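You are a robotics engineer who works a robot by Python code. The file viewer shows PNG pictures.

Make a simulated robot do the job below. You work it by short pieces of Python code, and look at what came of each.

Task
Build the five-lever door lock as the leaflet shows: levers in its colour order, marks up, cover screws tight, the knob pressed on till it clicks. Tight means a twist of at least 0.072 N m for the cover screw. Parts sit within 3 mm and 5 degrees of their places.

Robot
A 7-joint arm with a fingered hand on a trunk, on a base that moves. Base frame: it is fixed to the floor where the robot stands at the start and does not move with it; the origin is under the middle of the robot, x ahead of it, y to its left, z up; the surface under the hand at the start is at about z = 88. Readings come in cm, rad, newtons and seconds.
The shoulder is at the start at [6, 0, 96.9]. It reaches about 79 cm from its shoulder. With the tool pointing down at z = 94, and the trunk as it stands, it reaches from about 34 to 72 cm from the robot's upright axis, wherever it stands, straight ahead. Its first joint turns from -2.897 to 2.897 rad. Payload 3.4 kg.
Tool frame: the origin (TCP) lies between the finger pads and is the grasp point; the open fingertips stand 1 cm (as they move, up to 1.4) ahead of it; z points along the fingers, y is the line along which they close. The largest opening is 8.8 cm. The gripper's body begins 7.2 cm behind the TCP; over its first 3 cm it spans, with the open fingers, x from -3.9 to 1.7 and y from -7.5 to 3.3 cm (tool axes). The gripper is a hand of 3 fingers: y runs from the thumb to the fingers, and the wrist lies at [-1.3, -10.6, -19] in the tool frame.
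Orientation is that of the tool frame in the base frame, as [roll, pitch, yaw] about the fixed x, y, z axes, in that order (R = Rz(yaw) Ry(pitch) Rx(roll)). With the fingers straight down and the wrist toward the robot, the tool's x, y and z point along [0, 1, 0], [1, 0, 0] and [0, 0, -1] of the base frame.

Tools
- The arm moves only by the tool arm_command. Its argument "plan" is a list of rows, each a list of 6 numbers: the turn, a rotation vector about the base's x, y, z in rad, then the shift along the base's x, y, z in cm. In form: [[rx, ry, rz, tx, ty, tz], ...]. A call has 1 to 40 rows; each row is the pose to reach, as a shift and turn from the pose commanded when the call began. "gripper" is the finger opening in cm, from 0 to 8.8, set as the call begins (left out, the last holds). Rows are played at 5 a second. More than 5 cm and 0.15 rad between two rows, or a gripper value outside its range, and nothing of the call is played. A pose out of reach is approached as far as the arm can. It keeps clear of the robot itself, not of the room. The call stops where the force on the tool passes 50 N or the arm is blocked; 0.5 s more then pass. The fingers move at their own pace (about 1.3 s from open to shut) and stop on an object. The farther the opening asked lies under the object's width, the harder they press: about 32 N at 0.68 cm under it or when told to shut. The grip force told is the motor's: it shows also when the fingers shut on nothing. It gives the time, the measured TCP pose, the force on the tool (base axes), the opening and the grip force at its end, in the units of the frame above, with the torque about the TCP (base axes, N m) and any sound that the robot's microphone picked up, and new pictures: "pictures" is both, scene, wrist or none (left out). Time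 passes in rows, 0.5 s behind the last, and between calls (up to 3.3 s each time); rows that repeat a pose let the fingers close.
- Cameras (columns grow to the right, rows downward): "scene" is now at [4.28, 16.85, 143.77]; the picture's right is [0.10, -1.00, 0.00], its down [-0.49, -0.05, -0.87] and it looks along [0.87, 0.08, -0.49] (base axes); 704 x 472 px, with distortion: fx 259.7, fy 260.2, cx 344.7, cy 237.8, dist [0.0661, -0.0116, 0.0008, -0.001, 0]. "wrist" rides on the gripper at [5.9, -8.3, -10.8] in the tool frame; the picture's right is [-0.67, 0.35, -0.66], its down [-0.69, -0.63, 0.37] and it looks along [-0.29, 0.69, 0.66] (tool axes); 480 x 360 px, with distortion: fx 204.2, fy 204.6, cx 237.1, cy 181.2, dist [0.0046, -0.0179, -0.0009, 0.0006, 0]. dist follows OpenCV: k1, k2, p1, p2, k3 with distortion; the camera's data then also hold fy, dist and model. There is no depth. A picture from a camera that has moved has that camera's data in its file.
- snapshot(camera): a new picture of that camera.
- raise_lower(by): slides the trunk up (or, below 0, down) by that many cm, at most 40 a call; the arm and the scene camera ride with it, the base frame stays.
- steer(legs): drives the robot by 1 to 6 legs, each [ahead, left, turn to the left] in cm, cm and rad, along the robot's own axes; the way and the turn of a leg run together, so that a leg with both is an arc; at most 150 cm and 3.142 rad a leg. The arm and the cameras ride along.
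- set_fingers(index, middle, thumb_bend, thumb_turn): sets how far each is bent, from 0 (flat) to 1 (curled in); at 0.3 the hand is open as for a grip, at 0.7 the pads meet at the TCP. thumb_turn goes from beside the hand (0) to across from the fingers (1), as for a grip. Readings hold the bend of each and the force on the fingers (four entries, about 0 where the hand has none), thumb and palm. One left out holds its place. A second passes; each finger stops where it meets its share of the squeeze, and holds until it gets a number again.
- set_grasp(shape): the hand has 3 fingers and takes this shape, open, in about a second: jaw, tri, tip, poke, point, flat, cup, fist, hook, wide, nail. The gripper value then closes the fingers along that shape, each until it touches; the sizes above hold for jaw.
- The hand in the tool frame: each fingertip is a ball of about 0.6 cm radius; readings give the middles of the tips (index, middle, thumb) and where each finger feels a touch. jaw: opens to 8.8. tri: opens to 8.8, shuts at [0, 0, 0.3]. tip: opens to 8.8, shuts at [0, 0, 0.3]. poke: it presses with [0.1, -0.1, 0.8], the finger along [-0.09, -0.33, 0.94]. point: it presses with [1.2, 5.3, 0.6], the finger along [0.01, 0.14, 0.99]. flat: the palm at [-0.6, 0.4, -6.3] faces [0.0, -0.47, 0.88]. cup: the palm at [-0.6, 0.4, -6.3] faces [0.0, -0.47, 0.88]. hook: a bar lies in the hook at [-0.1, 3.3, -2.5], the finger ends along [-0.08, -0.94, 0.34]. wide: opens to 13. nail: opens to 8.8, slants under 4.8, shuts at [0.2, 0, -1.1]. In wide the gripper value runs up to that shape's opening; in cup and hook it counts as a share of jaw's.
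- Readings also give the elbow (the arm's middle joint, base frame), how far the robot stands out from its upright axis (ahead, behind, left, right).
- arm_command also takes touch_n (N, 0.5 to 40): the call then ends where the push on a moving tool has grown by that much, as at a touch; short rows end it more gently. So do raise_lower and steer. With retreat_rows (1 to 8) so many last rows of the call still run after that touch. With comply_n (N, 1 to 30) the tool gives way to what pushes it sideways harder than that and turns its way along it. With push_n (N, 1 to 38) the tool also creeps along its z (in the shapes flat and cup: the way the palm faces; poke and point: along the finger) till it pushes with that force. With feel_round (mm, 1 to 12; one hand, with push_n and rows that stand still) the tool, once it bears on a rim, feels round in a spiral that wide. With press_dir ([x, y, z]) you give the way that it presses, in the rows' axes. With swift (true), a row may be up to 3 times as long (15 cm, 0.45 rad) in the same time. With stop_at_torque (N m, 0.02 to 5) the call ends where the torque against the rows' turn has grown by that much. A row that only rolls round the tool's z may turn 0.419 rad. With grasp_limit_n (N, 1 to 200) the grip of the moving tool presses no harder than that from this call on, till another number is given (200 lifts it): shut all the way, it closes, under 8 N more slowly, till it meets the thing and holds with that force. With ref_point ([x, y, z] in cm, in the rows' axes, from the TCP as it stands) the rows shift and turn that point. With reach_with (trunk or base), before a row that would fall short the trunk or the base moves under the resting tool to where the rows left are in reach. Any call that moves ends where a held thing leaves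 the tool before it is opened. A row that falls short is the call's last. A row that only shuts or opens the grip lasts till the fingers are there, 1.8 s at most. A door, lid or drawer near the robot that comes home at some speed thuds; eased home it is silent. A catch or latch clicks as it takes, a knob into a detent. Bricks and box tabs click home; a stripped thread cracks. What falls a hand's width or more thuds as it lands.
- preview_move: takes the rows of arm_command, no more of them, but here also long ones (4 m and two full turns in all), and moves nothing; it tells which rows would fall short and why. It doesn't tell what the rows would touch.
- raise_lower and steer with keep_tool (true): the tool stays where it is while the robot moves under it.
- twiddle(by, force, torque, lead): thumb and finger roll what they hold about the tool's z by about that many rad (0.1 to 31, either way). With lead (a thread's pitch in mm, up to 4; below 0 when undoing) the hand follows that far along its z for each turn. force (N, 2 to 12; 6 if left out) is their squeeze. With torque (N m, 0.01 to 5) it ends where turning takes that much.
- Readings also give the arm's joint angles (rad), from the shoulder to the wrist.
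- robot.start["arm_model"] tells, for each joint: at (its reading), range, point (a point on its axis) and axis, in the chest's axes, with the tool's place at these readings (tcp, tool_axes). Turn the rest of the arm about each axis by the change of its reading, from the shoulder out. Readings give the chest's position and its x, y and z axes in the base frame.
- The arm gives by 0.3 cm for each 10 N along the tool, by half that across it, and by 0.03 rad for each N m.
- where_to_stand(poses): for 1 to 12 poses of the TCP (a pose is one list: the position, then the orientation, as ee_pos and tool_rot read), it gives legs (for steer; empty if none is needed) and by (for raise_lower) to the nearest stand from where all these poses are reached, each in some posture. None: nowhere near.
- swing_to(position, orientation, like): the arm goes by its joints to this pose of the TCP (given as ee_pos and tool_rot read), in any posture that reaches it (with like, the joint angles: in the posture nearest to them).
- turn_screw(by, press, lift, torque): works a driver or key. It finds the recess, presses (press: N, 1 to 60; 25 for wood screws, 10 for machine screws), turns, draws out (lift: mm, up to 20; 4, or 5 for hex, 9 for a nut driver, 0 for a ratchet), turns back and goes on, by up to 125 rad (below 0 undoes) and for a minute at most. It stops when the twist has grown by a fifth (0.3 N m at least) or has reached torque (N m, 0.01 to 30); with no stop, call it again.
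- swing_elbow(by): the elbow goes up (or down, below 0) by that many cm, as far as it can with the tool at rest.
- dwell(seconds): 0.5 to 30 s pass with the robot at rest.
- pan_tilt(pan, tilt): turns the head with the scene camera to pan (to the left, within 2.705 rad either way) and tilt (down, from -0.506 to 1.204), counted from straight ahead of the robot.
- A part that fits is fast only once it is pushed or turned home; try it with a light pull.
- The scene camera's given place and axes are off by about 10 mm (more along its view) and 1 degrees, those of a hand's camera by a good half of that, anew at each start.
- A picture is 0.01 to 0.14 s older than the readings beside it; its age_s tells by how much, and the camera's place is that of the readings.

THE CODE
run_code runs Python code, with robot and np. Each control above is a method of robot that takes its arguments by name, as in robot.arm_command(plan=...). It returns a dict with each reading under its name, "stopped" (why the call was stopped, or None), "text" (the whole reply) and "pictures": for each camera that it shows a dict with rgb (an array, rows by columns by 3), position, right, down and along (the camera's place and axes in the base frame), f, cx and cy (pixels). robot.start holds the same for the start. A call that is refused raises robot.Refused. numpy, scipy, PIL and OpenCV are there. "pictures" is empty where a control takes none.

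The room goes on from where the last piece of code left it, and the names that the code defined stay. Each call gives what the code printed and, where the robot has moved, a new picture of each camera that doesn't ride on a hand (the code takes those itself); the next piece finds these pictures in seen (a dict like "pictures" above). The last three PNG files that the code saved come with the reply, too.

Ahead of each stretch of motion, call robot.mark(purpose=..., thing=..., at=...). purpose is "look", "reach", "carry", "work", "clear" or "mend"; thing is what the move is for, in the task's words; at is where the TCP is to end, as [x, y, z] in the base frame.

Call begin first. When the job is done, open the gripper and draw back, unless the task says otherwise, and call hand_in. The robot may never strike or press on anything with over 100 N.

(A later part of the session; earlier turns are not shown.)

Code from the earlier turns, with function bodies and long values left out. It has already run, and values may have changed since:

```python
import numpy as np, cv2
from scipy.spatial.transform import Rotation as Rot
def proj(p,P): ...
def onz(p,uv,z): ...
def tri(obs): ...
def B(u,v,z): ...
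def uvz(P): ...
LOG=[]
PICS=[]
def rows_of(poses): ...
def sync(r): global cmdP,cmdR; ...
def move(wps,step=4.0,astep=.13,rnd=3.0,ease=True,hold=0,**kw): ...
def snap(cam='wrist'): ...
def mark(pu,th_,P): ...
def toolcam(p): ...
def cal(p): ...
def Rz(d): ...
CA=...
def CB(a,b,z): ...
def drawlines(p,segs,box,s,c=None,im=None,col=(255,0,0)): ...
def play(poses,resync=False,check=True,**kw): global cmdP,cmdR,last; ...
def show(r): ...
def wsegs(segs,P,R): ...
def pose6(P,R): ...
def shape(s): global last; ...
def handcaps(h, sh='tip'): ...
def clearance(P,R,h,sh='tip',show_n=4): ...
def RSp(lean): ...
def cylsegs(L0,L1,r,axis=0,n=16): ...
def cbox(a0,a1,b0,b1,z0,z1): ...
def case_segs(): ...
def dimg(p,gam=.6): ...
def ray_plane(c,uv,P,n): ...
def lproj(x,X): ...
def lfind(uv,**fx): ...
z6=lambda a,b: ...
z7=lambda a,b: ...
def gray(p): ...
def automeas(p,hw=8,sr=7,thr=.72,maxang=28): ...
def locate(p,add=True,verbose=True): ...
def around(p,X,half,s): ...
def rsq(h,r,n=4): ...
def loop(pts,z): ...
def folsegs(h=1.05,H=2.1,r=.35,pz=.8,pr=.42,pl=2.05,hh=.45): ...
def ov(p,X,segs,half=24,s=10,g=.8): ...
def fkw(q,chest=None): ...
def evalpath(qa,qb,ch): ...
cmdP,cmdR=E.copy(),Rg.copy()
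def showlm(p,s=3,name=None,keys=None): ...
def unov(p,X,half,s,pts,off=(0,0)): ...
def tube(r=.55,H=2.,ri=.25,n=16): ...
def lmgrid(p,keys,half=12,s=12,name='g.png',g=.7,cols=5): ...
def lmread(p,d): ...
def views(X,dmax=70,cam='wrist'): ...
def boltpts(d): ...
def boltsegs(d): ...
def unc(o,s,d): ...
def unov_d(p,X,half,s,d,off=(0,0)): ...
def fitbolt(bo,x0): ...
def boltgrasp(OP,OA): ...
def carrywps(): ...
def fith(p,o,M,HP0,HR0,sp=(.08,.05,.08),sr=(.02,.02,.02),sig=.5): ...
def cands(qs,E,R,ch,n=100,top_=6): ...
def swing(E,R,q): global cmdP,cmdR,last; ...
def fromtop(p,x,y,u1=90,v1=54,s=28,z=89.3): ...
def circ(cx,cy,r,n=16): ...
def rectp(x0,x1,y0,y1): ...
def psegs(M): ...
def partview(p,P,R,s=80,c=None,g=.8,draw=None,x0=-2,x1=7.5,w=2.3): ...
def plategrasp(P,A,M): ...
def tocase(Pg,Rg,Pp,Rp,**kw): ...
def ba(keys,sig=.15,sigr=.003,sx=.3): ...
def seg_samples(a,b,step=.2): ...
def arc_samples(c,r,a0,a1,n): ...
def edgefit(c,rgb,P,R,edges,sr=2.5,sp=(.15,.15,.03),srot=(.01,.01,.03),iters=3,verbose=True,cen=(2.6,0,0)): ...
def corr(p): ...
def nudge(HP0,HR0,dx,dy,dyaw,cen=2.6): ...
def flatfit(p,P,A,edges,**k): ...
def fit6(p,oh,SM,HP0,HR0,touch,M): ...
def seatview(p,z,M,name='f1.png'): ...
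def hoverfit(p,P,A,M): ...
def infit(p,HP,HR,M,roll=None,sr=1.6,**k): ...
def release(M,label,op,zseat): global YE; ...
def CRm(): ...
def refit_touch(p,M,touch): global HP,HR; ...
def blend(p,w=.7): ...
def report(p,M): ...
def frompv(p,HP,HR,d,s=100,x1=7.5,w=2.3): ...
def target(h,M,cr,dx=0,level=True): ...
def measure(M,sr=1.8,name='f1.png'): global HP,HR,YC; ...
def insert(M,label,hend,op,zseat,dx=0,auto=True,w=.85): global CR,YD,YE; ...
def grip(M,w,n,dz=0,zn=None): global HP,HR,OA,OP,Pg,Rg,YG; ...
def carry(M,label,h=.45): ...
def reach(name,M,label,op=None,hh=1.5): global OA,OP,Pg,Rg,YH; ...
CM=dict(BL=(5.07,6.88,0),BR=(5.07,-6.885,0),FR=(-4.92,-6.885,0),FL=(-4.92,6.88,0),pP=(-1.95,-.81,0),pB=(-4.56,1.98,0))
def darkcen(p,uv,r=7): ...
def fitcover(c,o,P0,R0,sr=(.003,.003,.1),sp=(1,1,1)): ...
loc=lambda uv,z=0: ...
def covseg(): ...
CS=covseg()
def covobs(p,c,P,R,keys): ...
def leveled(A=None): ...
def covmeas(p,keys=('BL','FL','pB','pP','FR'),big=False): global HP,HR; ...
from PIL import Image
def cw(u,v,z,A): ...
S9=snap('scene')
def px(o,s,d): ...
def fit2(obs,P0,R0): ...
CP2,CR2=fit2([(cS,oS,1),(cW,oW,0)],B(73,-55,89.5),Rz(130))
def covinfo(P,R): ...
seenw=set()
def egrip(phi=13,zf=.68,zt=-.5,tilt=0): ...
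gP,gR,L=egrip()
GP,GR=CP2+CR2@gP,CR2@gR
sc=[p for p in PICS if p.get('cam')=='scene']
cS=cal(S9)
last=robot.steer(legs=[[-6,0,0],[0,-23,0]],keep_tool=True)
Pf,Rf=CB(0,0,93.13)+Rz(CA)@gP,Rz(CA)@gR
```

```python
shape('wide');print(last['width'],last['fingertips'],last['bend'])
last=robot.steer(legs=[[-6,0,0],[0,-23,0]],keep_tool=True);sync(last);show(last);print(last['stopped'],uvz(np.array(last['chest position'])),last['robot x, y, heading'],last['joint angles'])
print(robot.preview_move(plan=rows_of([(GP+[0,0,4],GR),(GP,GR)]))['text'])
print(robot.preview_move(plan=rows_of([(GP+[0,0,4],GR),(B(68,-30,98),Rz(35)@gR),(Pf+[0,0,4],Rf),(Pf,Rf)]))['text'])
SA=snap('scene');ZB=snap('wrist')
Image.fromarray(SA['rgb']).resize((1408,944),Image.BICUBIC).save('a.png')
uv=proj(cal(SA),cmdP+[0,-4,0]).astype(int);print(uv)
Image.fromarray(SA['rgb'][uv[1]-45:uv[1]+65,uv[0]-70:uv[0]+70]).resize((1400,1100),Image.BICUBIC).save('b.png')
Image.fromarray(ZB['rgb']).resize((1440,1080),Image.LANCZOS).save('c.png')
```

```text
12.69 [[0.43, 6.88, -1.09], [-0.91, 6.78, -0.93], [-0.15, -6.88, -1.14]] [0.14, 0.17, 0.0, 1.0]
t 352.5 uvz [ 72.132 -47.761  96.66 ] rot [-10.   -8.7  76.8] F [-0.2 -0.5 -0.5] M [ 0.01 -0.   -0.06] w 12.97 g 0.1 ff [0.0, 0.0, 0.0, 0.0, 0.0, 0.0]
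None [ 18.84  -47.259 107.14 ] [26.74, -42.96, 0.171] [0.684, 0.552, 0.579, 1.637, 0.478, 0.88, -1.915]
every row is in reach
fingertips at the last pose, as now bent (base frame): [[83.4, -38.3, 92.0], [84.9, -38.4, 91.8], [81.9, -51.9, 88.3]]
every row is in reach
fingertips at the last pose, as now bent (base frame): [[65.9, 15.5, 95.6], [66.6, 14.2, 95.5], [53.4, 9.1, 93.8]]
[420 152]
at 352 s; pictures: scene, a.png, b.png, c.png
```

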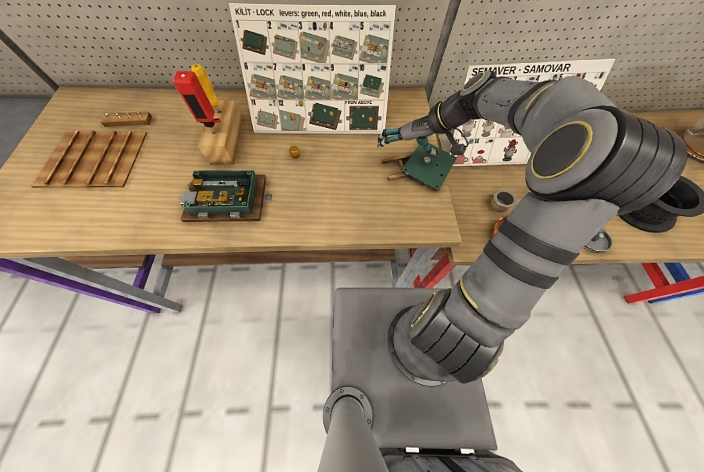

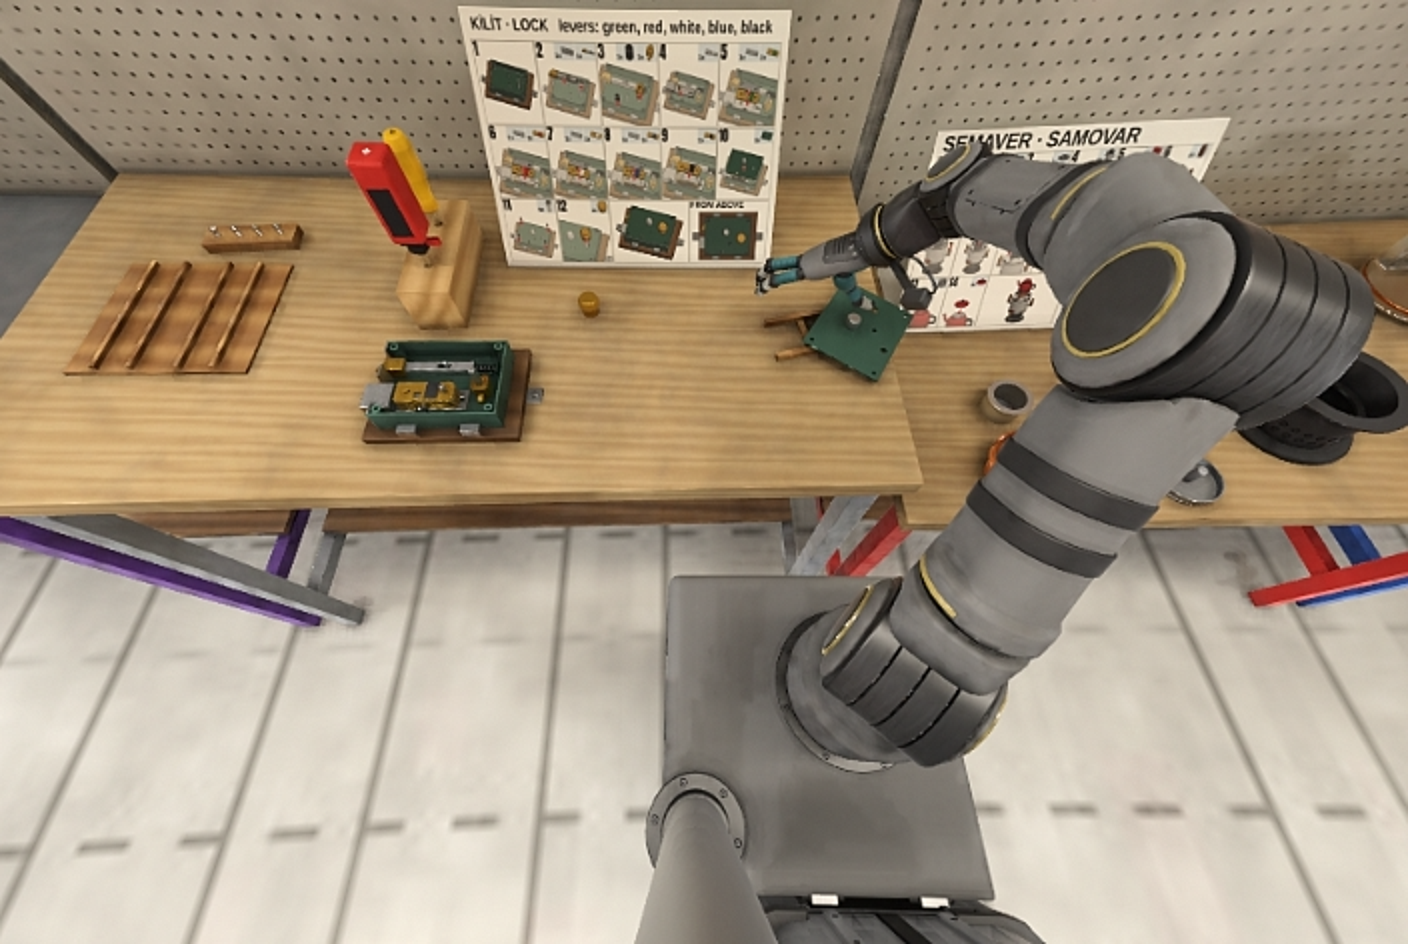

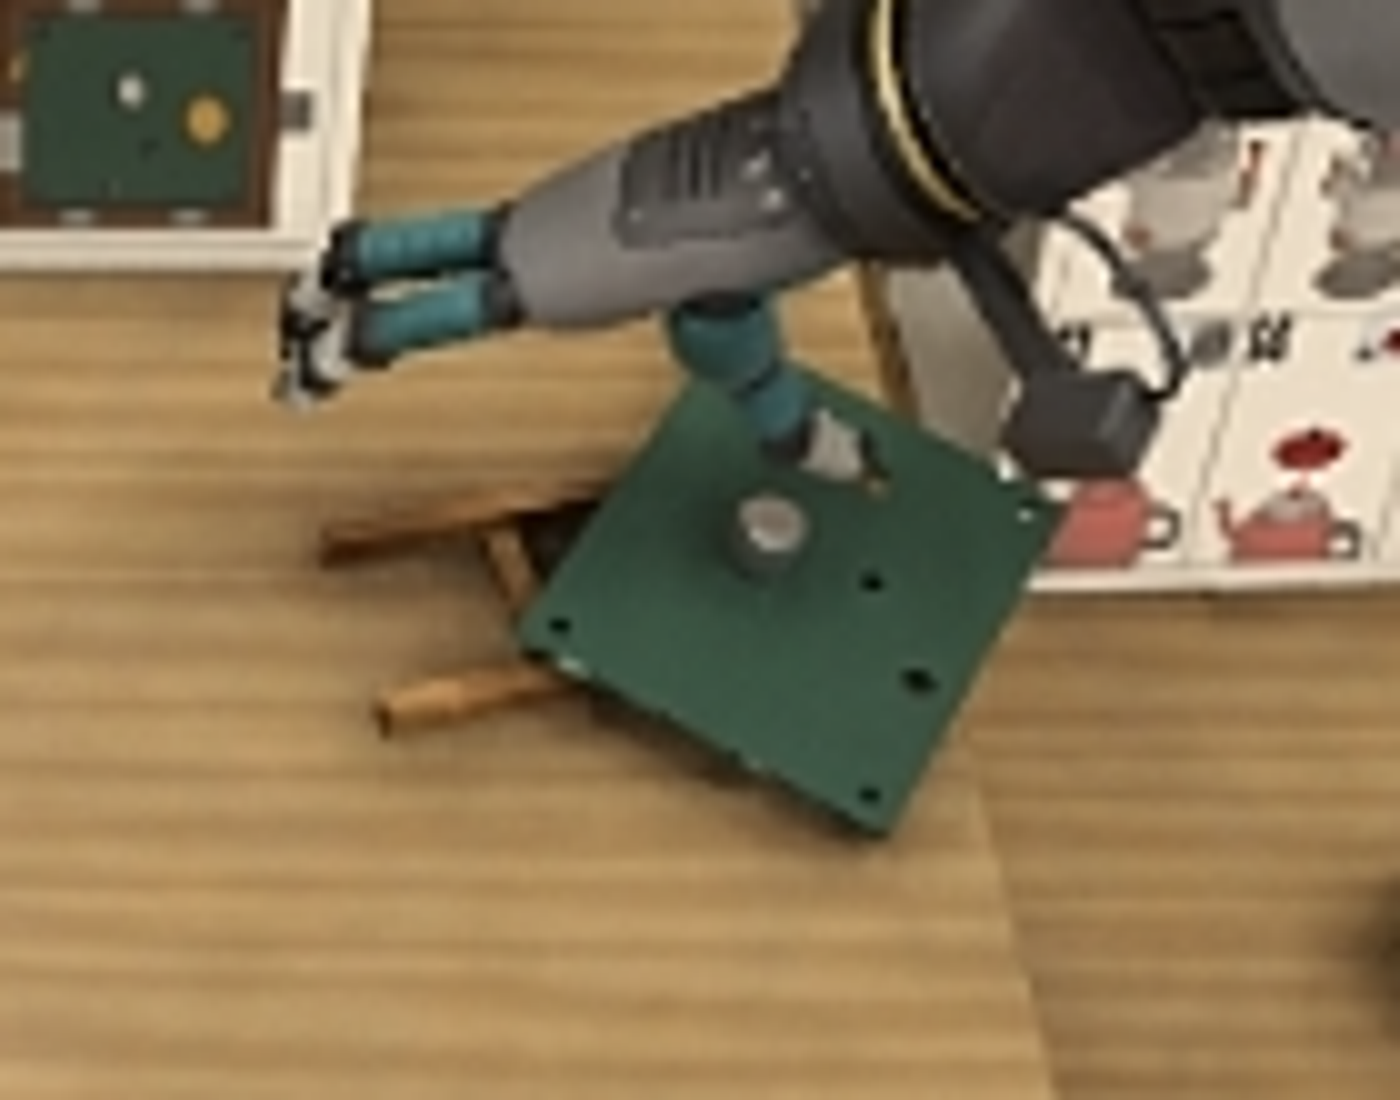

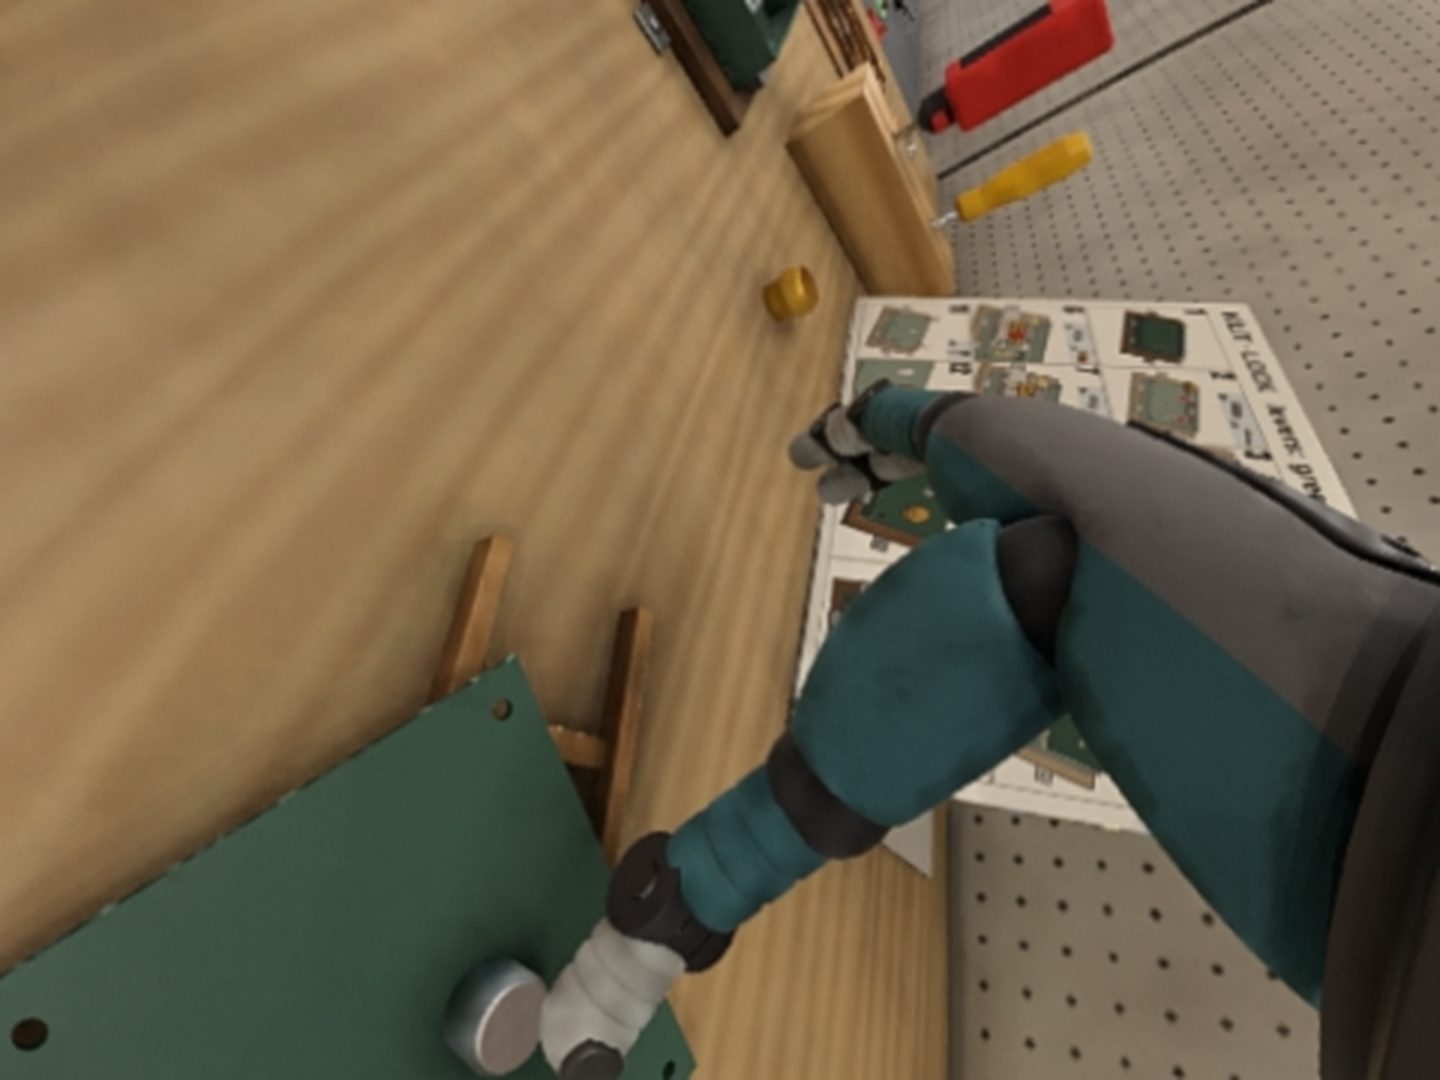

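```python
mark('mend','cover',GP)
nrm=CR2[:,2]
move([(GP+nrm*3+[0,0,1.2],GR),(GP+nrm*3,GR)],step=3,gripper=9.7)
ZC=snap('wrist');ZC['fix']=ZC['cmd'];SB=snap('scene')
print(last['width'],last['fingertips'],last['bend'])
Image.fromarray(drawlines(dimg(ZC,.8),wsegs(CS,CP2,CR2),(0,0,480,360),3,c=cal(ZC))).save('c.png')
uv=proj(cal(SB),cmdP+[0,-1,0]).astype(int);print(uv)
Image.fromarray(SB['rgb'][uv[1]-45:uv[1]+45,uv[0]-55:uv[0]+55]).resize((1320,1080),Image.BICUBIC).save('b.png')
```

```text
t 354.4 uvz [ 74.071 -58.877  91.99 ] rot [ 13.5 -10.2  72. ] F [-0.2  1.   0.3] M [-0.02 -0.03  0.03] w 9.61 g 0.0 ff [0.0, 0.0, 0.1, 0.0, 0.0, 0.1]
   ee-cmd [0.171 0.04  0.072]
9.61 [[0.47, 5.33, 0.01], [-0.92, 5.48, 0.12], [-0.02, -5.53, -0.03]] [0.28, 0.27, 0.18, 0.97]
[443 158]
at 354 s; pictures: scene, c.png, b.png
```

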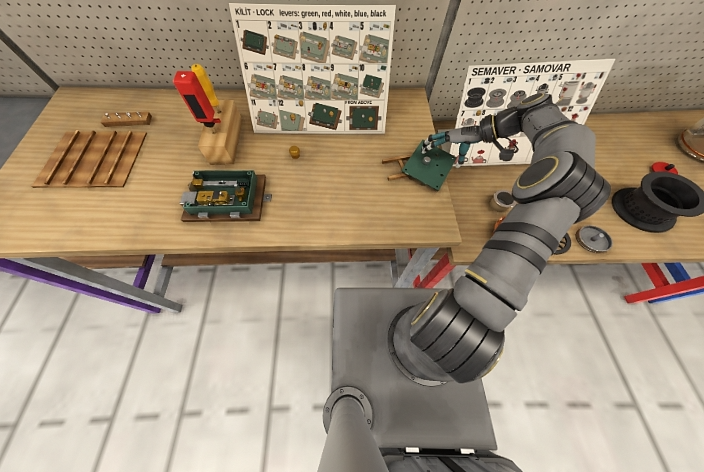

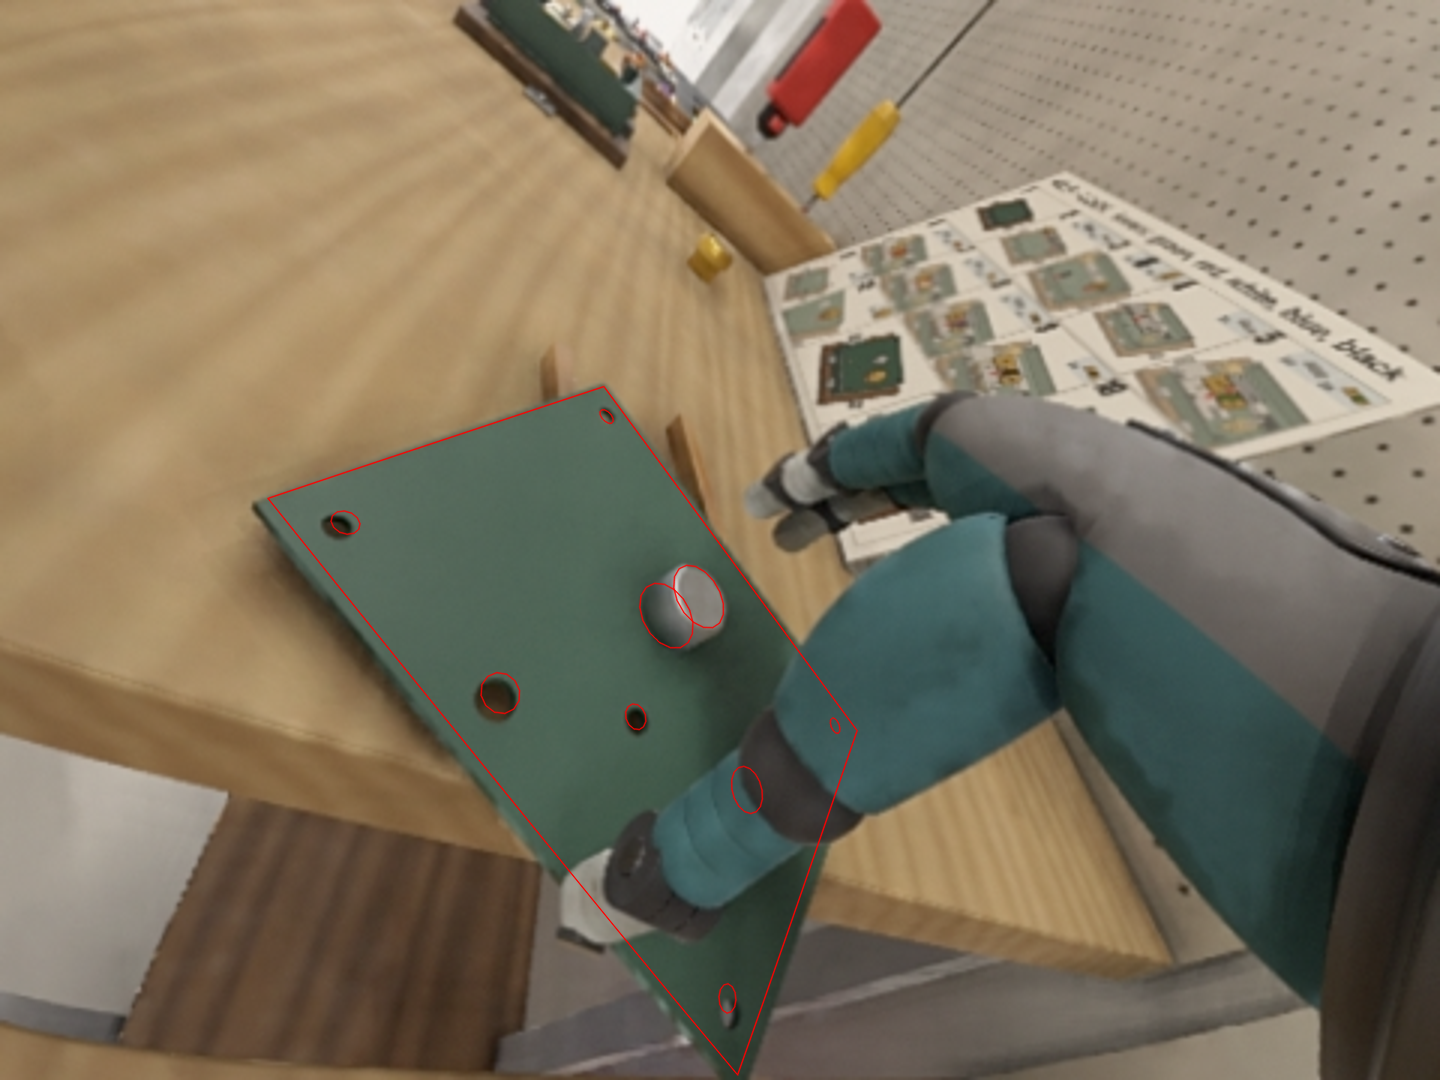

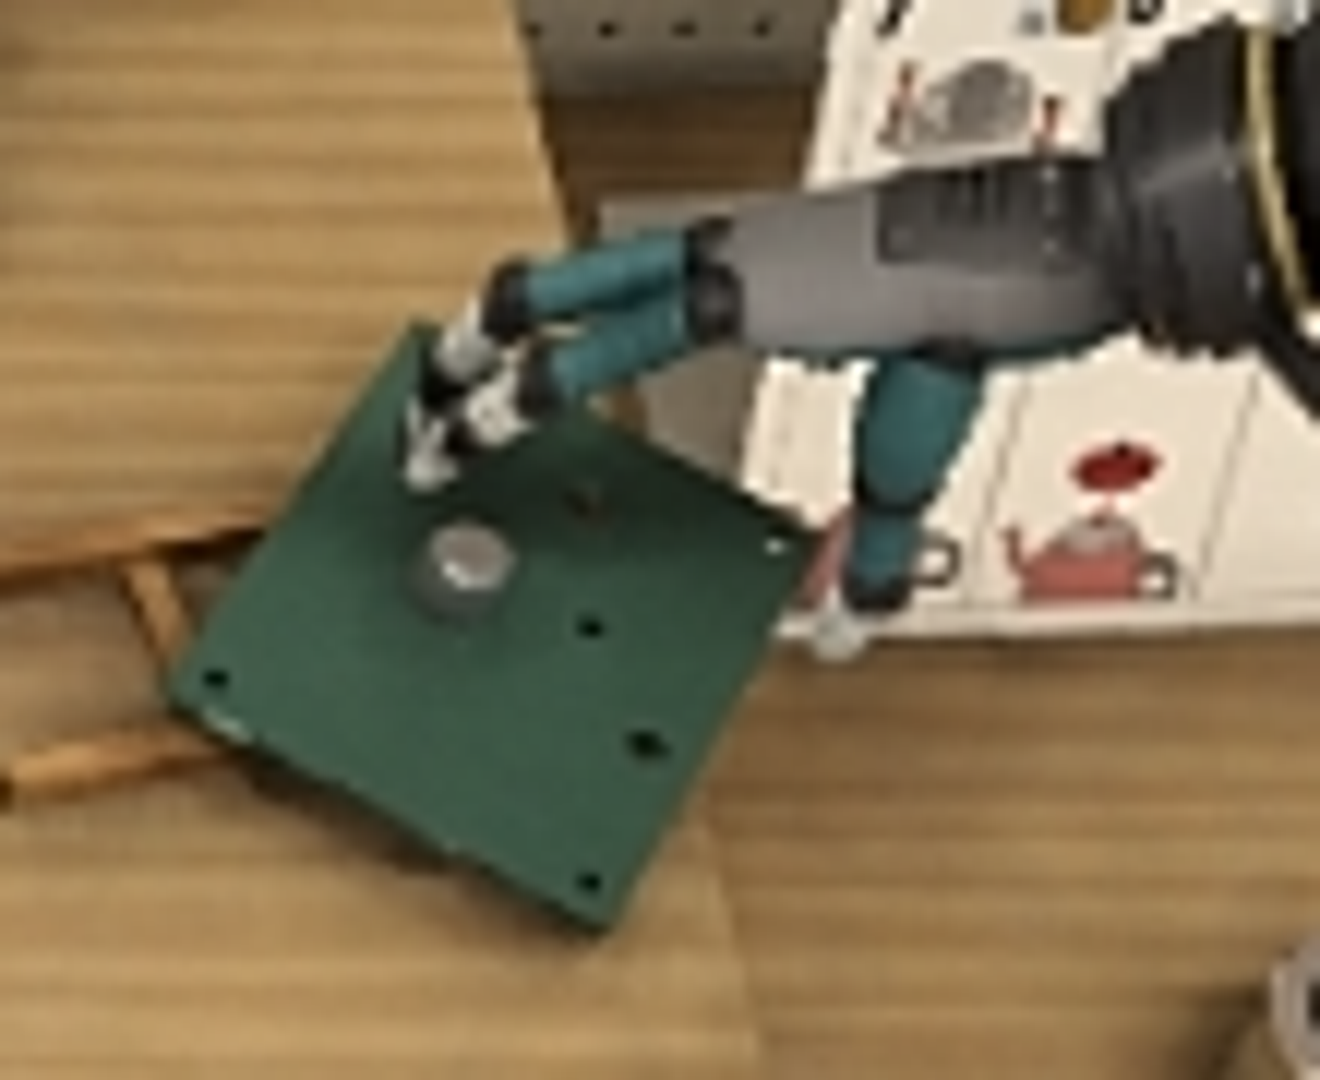

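```python
c=toolcam(ZC)
HP,HR=cmdR.T@(CP2-cmdP),cmdR.T@CR2
o=px((0,0),3,dict(BL=(607,416),FL=(338,527),pB=(496,698),pP=(636,720),FR=(729,1011),bt=(700,597)))
Image.fromarray(np.hstack([cv2.resize(ZC['rgb'][int(v[1])-14:int(v[1])+15,int(v[0])-14:int(v[0])+15],(232,232),interpolation=cv2.INTER_CUBIC) for v in o.values()])).save('a.png')
HP,HR=fitcover(c,o,HP,HR,sr=(.2,.2,.2),sp=(.5,.5,.5))
CP3,CR3=cmdP+cmdR@HP,cmdR@HR;covinfo(CP3,CR3)
Image.fromarray(drawlines(dimg(ZC,.8),wsegs(CS,HP,HR),(70,110,310,360),5,c=c)).save('c.png')
cS,cW=cal(SB),cal(ZC)
for n,w,s in [('tIP',(648,877),(878,592)),('ttip',(598,905),(835,640)),('tMP',(795,775),(890,500)),('iDIP',(787,483),(455,435)),('iPIP',(830,462),(540,385)),('itip',(762,500),(428,470))]:
    X,res=tri([(cW,px((0,0),3,{0:w})[0]),(cS,px((388,113),12,{0:s})[0])]);print(n,np.round(cmdR.T@(X-cmdP),2),np.round(res,1))
```

```text
{'BL': [0.2, 0.1], 'FL': [-0.1, -0.2], 'pB': [-0.1, 0.0], 'pP': [-0.1, 0.4], 'FR': [0.1, -0.3], 'bt': [0.1, 0.1]} [ 0.01 -0.21 -0.22] [-0.91 -1.05 -0.33]
origin [ 74.539 -57.039  88.991] a up 6.9 b up 5.4 yaw 57.7
  BL [ 71.025 -47.795  90.162]
  BR [ 84.445 -56.075  88.667]
  FR [ 78.111 -66.084  87.242]
  FL [ 64.691 -57.803  88.738]
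  boss [ 74.869 -55.586  89.208]
tIP [ 0.19 -5.33 -1.69] [[ 0.6 -0.1]
 [ 0.   0.1]]
ttip [-0.26 -5.58  0.22] [[ 0.1 -0. ]
 [ 0.   0. ]]
tMP [ 0.19 -3.88 -4.06] [[-2.6 -0.1]
 [ 0.1 -0.4]]
iDIP [ 0.56  5.3  -1.11] [[ 0.5 -0. ]
 [-0.   0.2]]
iPIP [ 0.75  4.41 -3.16] [[ 1.8 -0.1]
 [-0.1  0.5]]
itip [ 0.52  5.33 -0.  ] [[-0.  0.]
 [ 0. -0.]]
at 354 s; pictures: a.png, c.png
```

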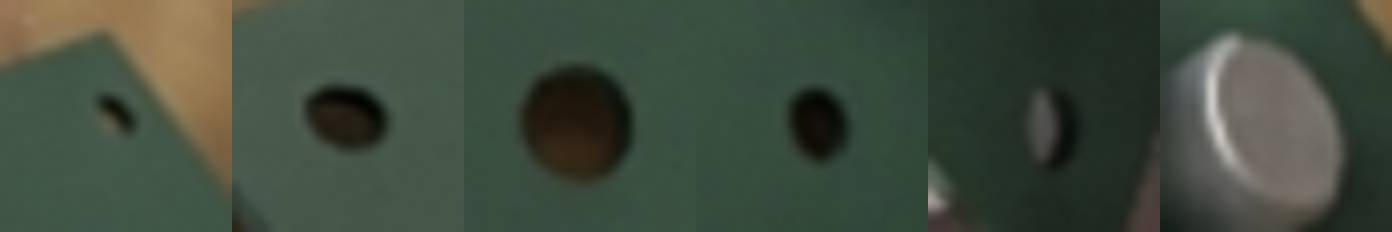

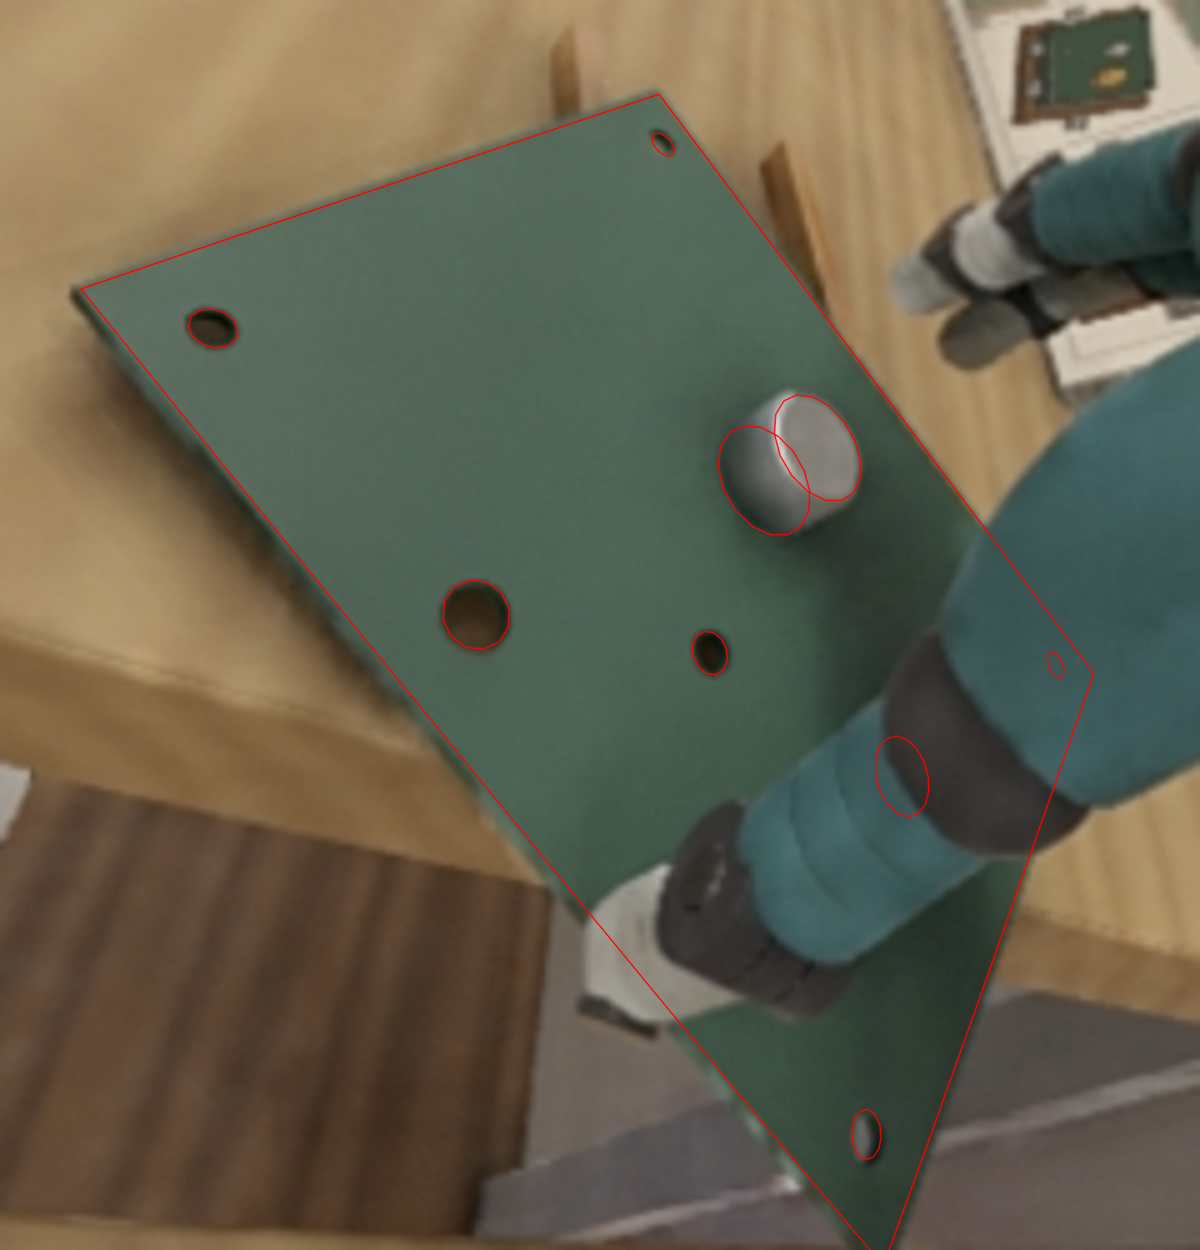

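```python
gP,gR,L=egrip(13,.7,-.55)
GP,GR=CP3+CR3@gP,CR3@gR
move([(GP+CR3[:,2]*1.6,GR),(GP,GR)],step=1.0,astep=.05,touch_n=2.5)
ZD=snap('wrist');ZD['fix']=ZD['cmd']
HP,HR=cmdR.T@(CP3-cmdP),cmdR.T@CR3
def covm(p,keys=('BL','FL','pB','pP','FR'),sr=.05,sp=.3,box=(70,100,330,360)):
    global HP,HR
    c=toolcam(p);HPo,HRo=HP.copy(),HR.copy()
    for it in range(2):
        o={}
        for k in keys:
            X=HP+HR@np.array(CM[k]);uv=proj(c,X);d=np.linalg.norm(X-c['position']);r=205*dict(pB=.47,pP=.34).get(k,.28)/d
            if not(16<uv[0]<464 and 14<uv[1]<346): continue
            o[k]=darkcen(p,darkcen(p,uv,int(r+(6 if it==0 else 4))),int(r+3))
        HP,HR=fitcover(c,o,HP,HR,sr=(sr,)*3,sp=(sp,)*3)
    Rw=(p['fix'][1] if 'fix' in p else cmdR)@HR;print('a-axis up %.1f  b-axis up %.1f'%(np.degrees(np.arcsin(Rw[2,0])),np.degrees(np.arcsin(Rw[2,1]))),'turned in hand by',np.round(np.degrees(Rot.from_matrix(HRo.T@HR).as_rotvec()),1))
    print('tips in cover frame',[np.round(HR.T@(np.array(t)-HP),2) for t in last['fingertips']],'touch',[np.round(HR.T@(np.array(t)-HP),2) for t in last.get('touch',[]) if t],last['finger forces'])
    Image.fromarray(drawlines(dimg(p,.7),wsegs(CS,HP,HR),box,4,c=c)).save('f1.png')
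covm(ZD)
```

```text
t 356.1 uvz [ 73.661 -58.672  89.09 ] rot [ 13.1 -11.6  71.3] F [ 0.7  0.2 -0.2] M [-0.02 -0.02  0.  ] w 9.61 g 0.0 ff [0.0, 0.0, 0.0, 0.0, 0.1, 0.0]
   ee-cmd [-0.027  0.056  0.023]
{'BL': [0.2, 0.3], 'FL': [-0.5, -0.1], 'pB': [0.3, -0.1], 'pP': [0.2, 0.3], 'FR': [-0.2, -0.2]} [-0.01  0.05 -0.21] [-0.13 -0.18  0.17]
{'BL': [0.2, 0.3], 'FL': [-0.5, -0.1], 'pB': [0.3, -0.1], 'pP': [0.2, 0.3], 'FR': [-0.2, -0.2]} [ 0. -0. -0.] [-0.   -0.01 -0.  ]
a-axis up 7.1  b-axis up 5.3 turned in hand by [-0.1 -0.2  0.2]
tips in cover frame [array([3.12, 1.59, 0.85]), array([3.62, 0.28, 0.76]), array([-7.19, -1.49, -0.64])] touch [] [0.0, 0.0, 0.0, 0.0, 0.1, 0.0]
at 356 s; pictures: scene, f1.png
```

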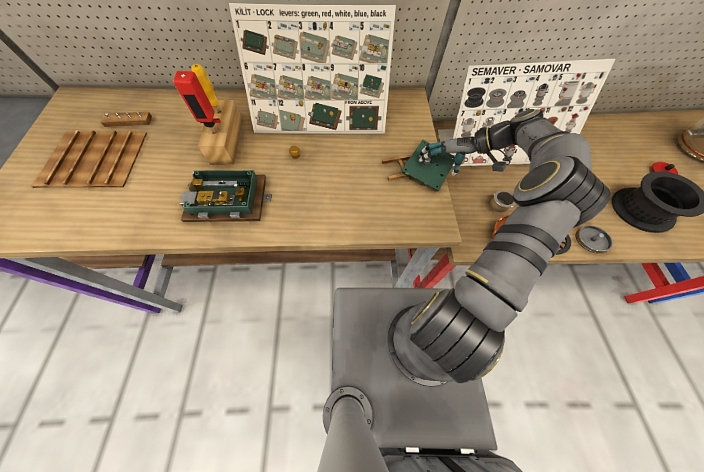

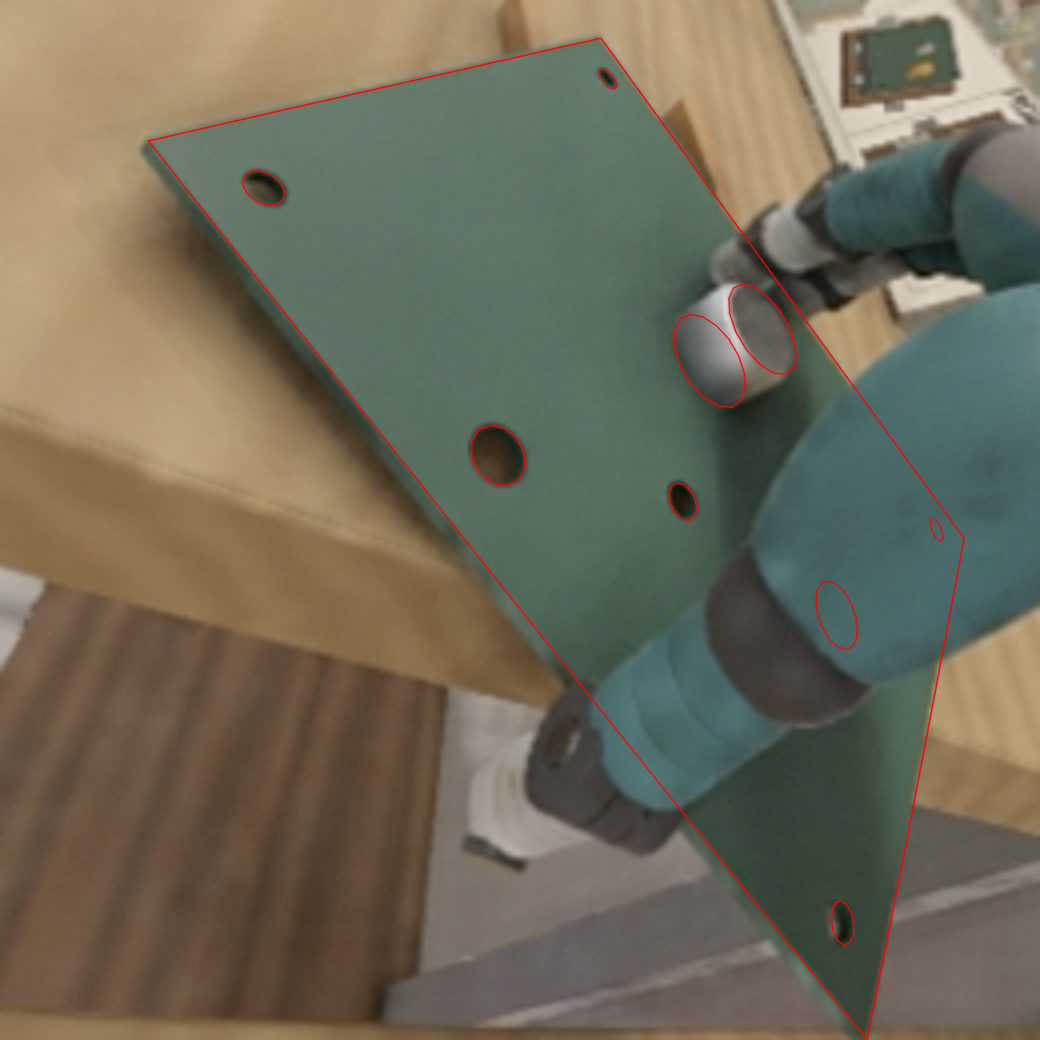

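```python
CP3,CR3=cmdP+cmdR@HP,cmdR@HR
P=cmdP+CR3@np.array([.1,.02,.12])
play([(P,cmdR)]*4,gripper=7.2,grasp_limit_n=14)
HP,HR=cmdR.T@(CP3-cmdP),cmdR.T@CR3
ZE=snap('wrist');ZE['fix']=ZE['cmd'];covm(ZE);print(last['fingertips'],last['bend'])
```

```text
t 357.5 uvz [ 73.649 -58.569  89.24 ] rot [ 13.1 -11.8  71.3] F [-0.4  1.2  1.6] M [ 0.06 -0.03  0.03] w 7.79 g 13.9 ff [9.3, 5.1, 0.0, 0.0, 13.5, 0.0]
   > mean force: [-0.91, -0.04, 0.92]
   > touch: [[0.39, 4.26, -0.23], [-0.8, 4.31, 0.3], [-0.02, -4.15, -0.13]]
   ee-cmd [-0.076  0.083  0.04 ]
{'BL': [0.3, 0.1], 'FL': [-0.4, -0.0], 'pB': [0.4, -0.2], 'pP': [-0.4, 0.4], 'FR': [0.1, -0.2]} [-0.11 -0.09  0.06] [-0.03 -0.65  1.09]
{'BL': [0.2, 0.2], 'FL': [-0.4, -0.1], 'pB': [0.3, -0.1], 'pP': [0.2, 0.3], 'FR': [-0.1, -0.2]} [ 0.   -0.    0.02] [0.07 0.1  0.01]
a-axis up 7.7  b-axis up 5.2 turned in hand by [ 0.  -0.5  1.1]
tips in cover frame [array([2.64, 1.59, 0.61]), array([2.94, 0.14, 0.67]), array([-6.11, -1.  , -0.41])] touch [array([2.28, 1.35, 1.12]), array([2.66, 0.22, 0.6 ]), array([-5.75, -0.91, -0.09])] [9.3, 5.1, 0.0, 0.0, 13.5, 0.0]
[[0.54, 4.6, 0.33], [-0.94, 4.58, 0.26], [-0.03, -4.56, 0.14]] [0.34, 0.34, 0.36, 0.97]
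at 357 s; pictures: scene, f1.png
```

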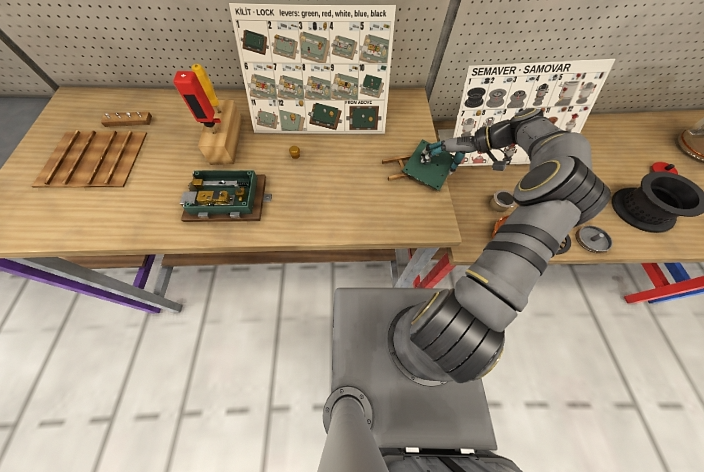

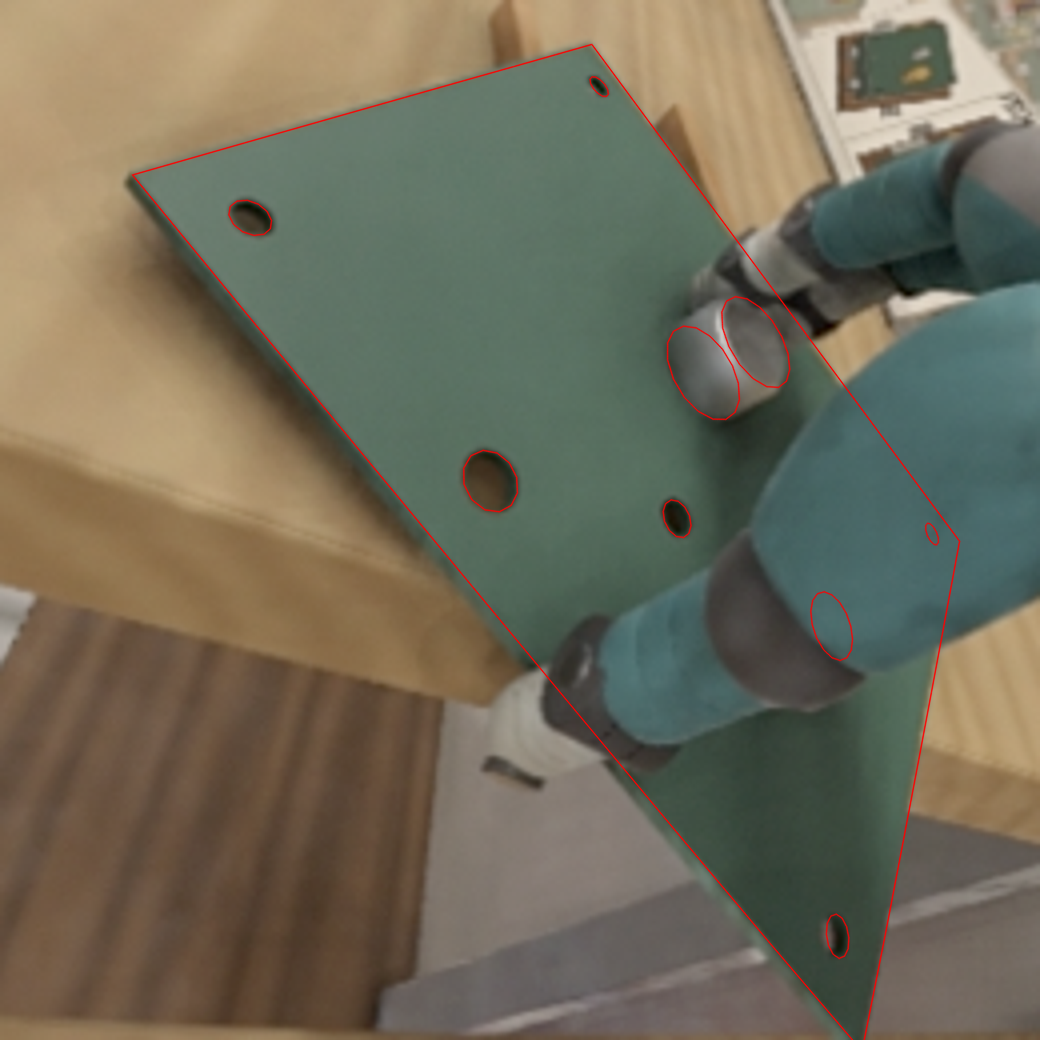

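```python
O=uvz(cmdP+cmdR@HP);print(O)
move([cw(O[0],O[1]+.7,90.6,58),cw(73.3,-50,91.0,55)],step=1.2,astep=.04,rnd=1.0)
ZF=snap('wrist');ZF['fix']=ZF['cmd'];covm(ZF,sr=.2);print(last['fingertips'],last['bend'])
```

```text
[ 74.634 -57.153  89.104]
t 359.0 uvz [ 73.71  -58.163  90.43 ] rot [ 7.2 -8.  71.1] F [-0.4  0.3  0.3] M [ 0.02 -0.02 -0.03] w 7.11 g 0.1 ff [0.1, 0.0, 0.1, 0.0, 0.0, 0.0]
   > stopped in row 6: the held thing left the tool
   ee-cmd [0. 0. 0.]
{'BL': [-1.3, -7.0], 'FL': [5.2, 3.1], 'pB': [-5.1, -8.2], 'pP': [-5.2, 11.6], 'FR': [4.8, -0.5]} [ 0.02 -0.63 -0.16] [4.31 6.51 3.5 ]
{'BL': [-2.7, -8.8], 'FL': [7.4, 3.9], 'pB': [-8.5, -8.0], 'pP': [-4.0, 10.2], 'FR': [5.4, 0.9]} [-0.01 -0.47 -0.4 ] [2.62 3.01 2.07]
a-axis up -6.8  b-axis up 8.7 turned in hand by [7.  9.5 5.5]
tips in cover frame [array([3.52, 1.39, 0.57]), array([ 3.63, -0.05,  0.69]), array([-4.47, -0.3 , -1.59])] touch [] [0.1, 0.0, 0.1, 0.0, 0.0, 0.0]
[[0.46, 4.23, 0.3], [-0.98, 4.15, 0.37], [0.05, -4.21, 0.25]] [0.37, 0.38, 0.38, 0.99]
at 359 s; pictures: scene, f1.png
```

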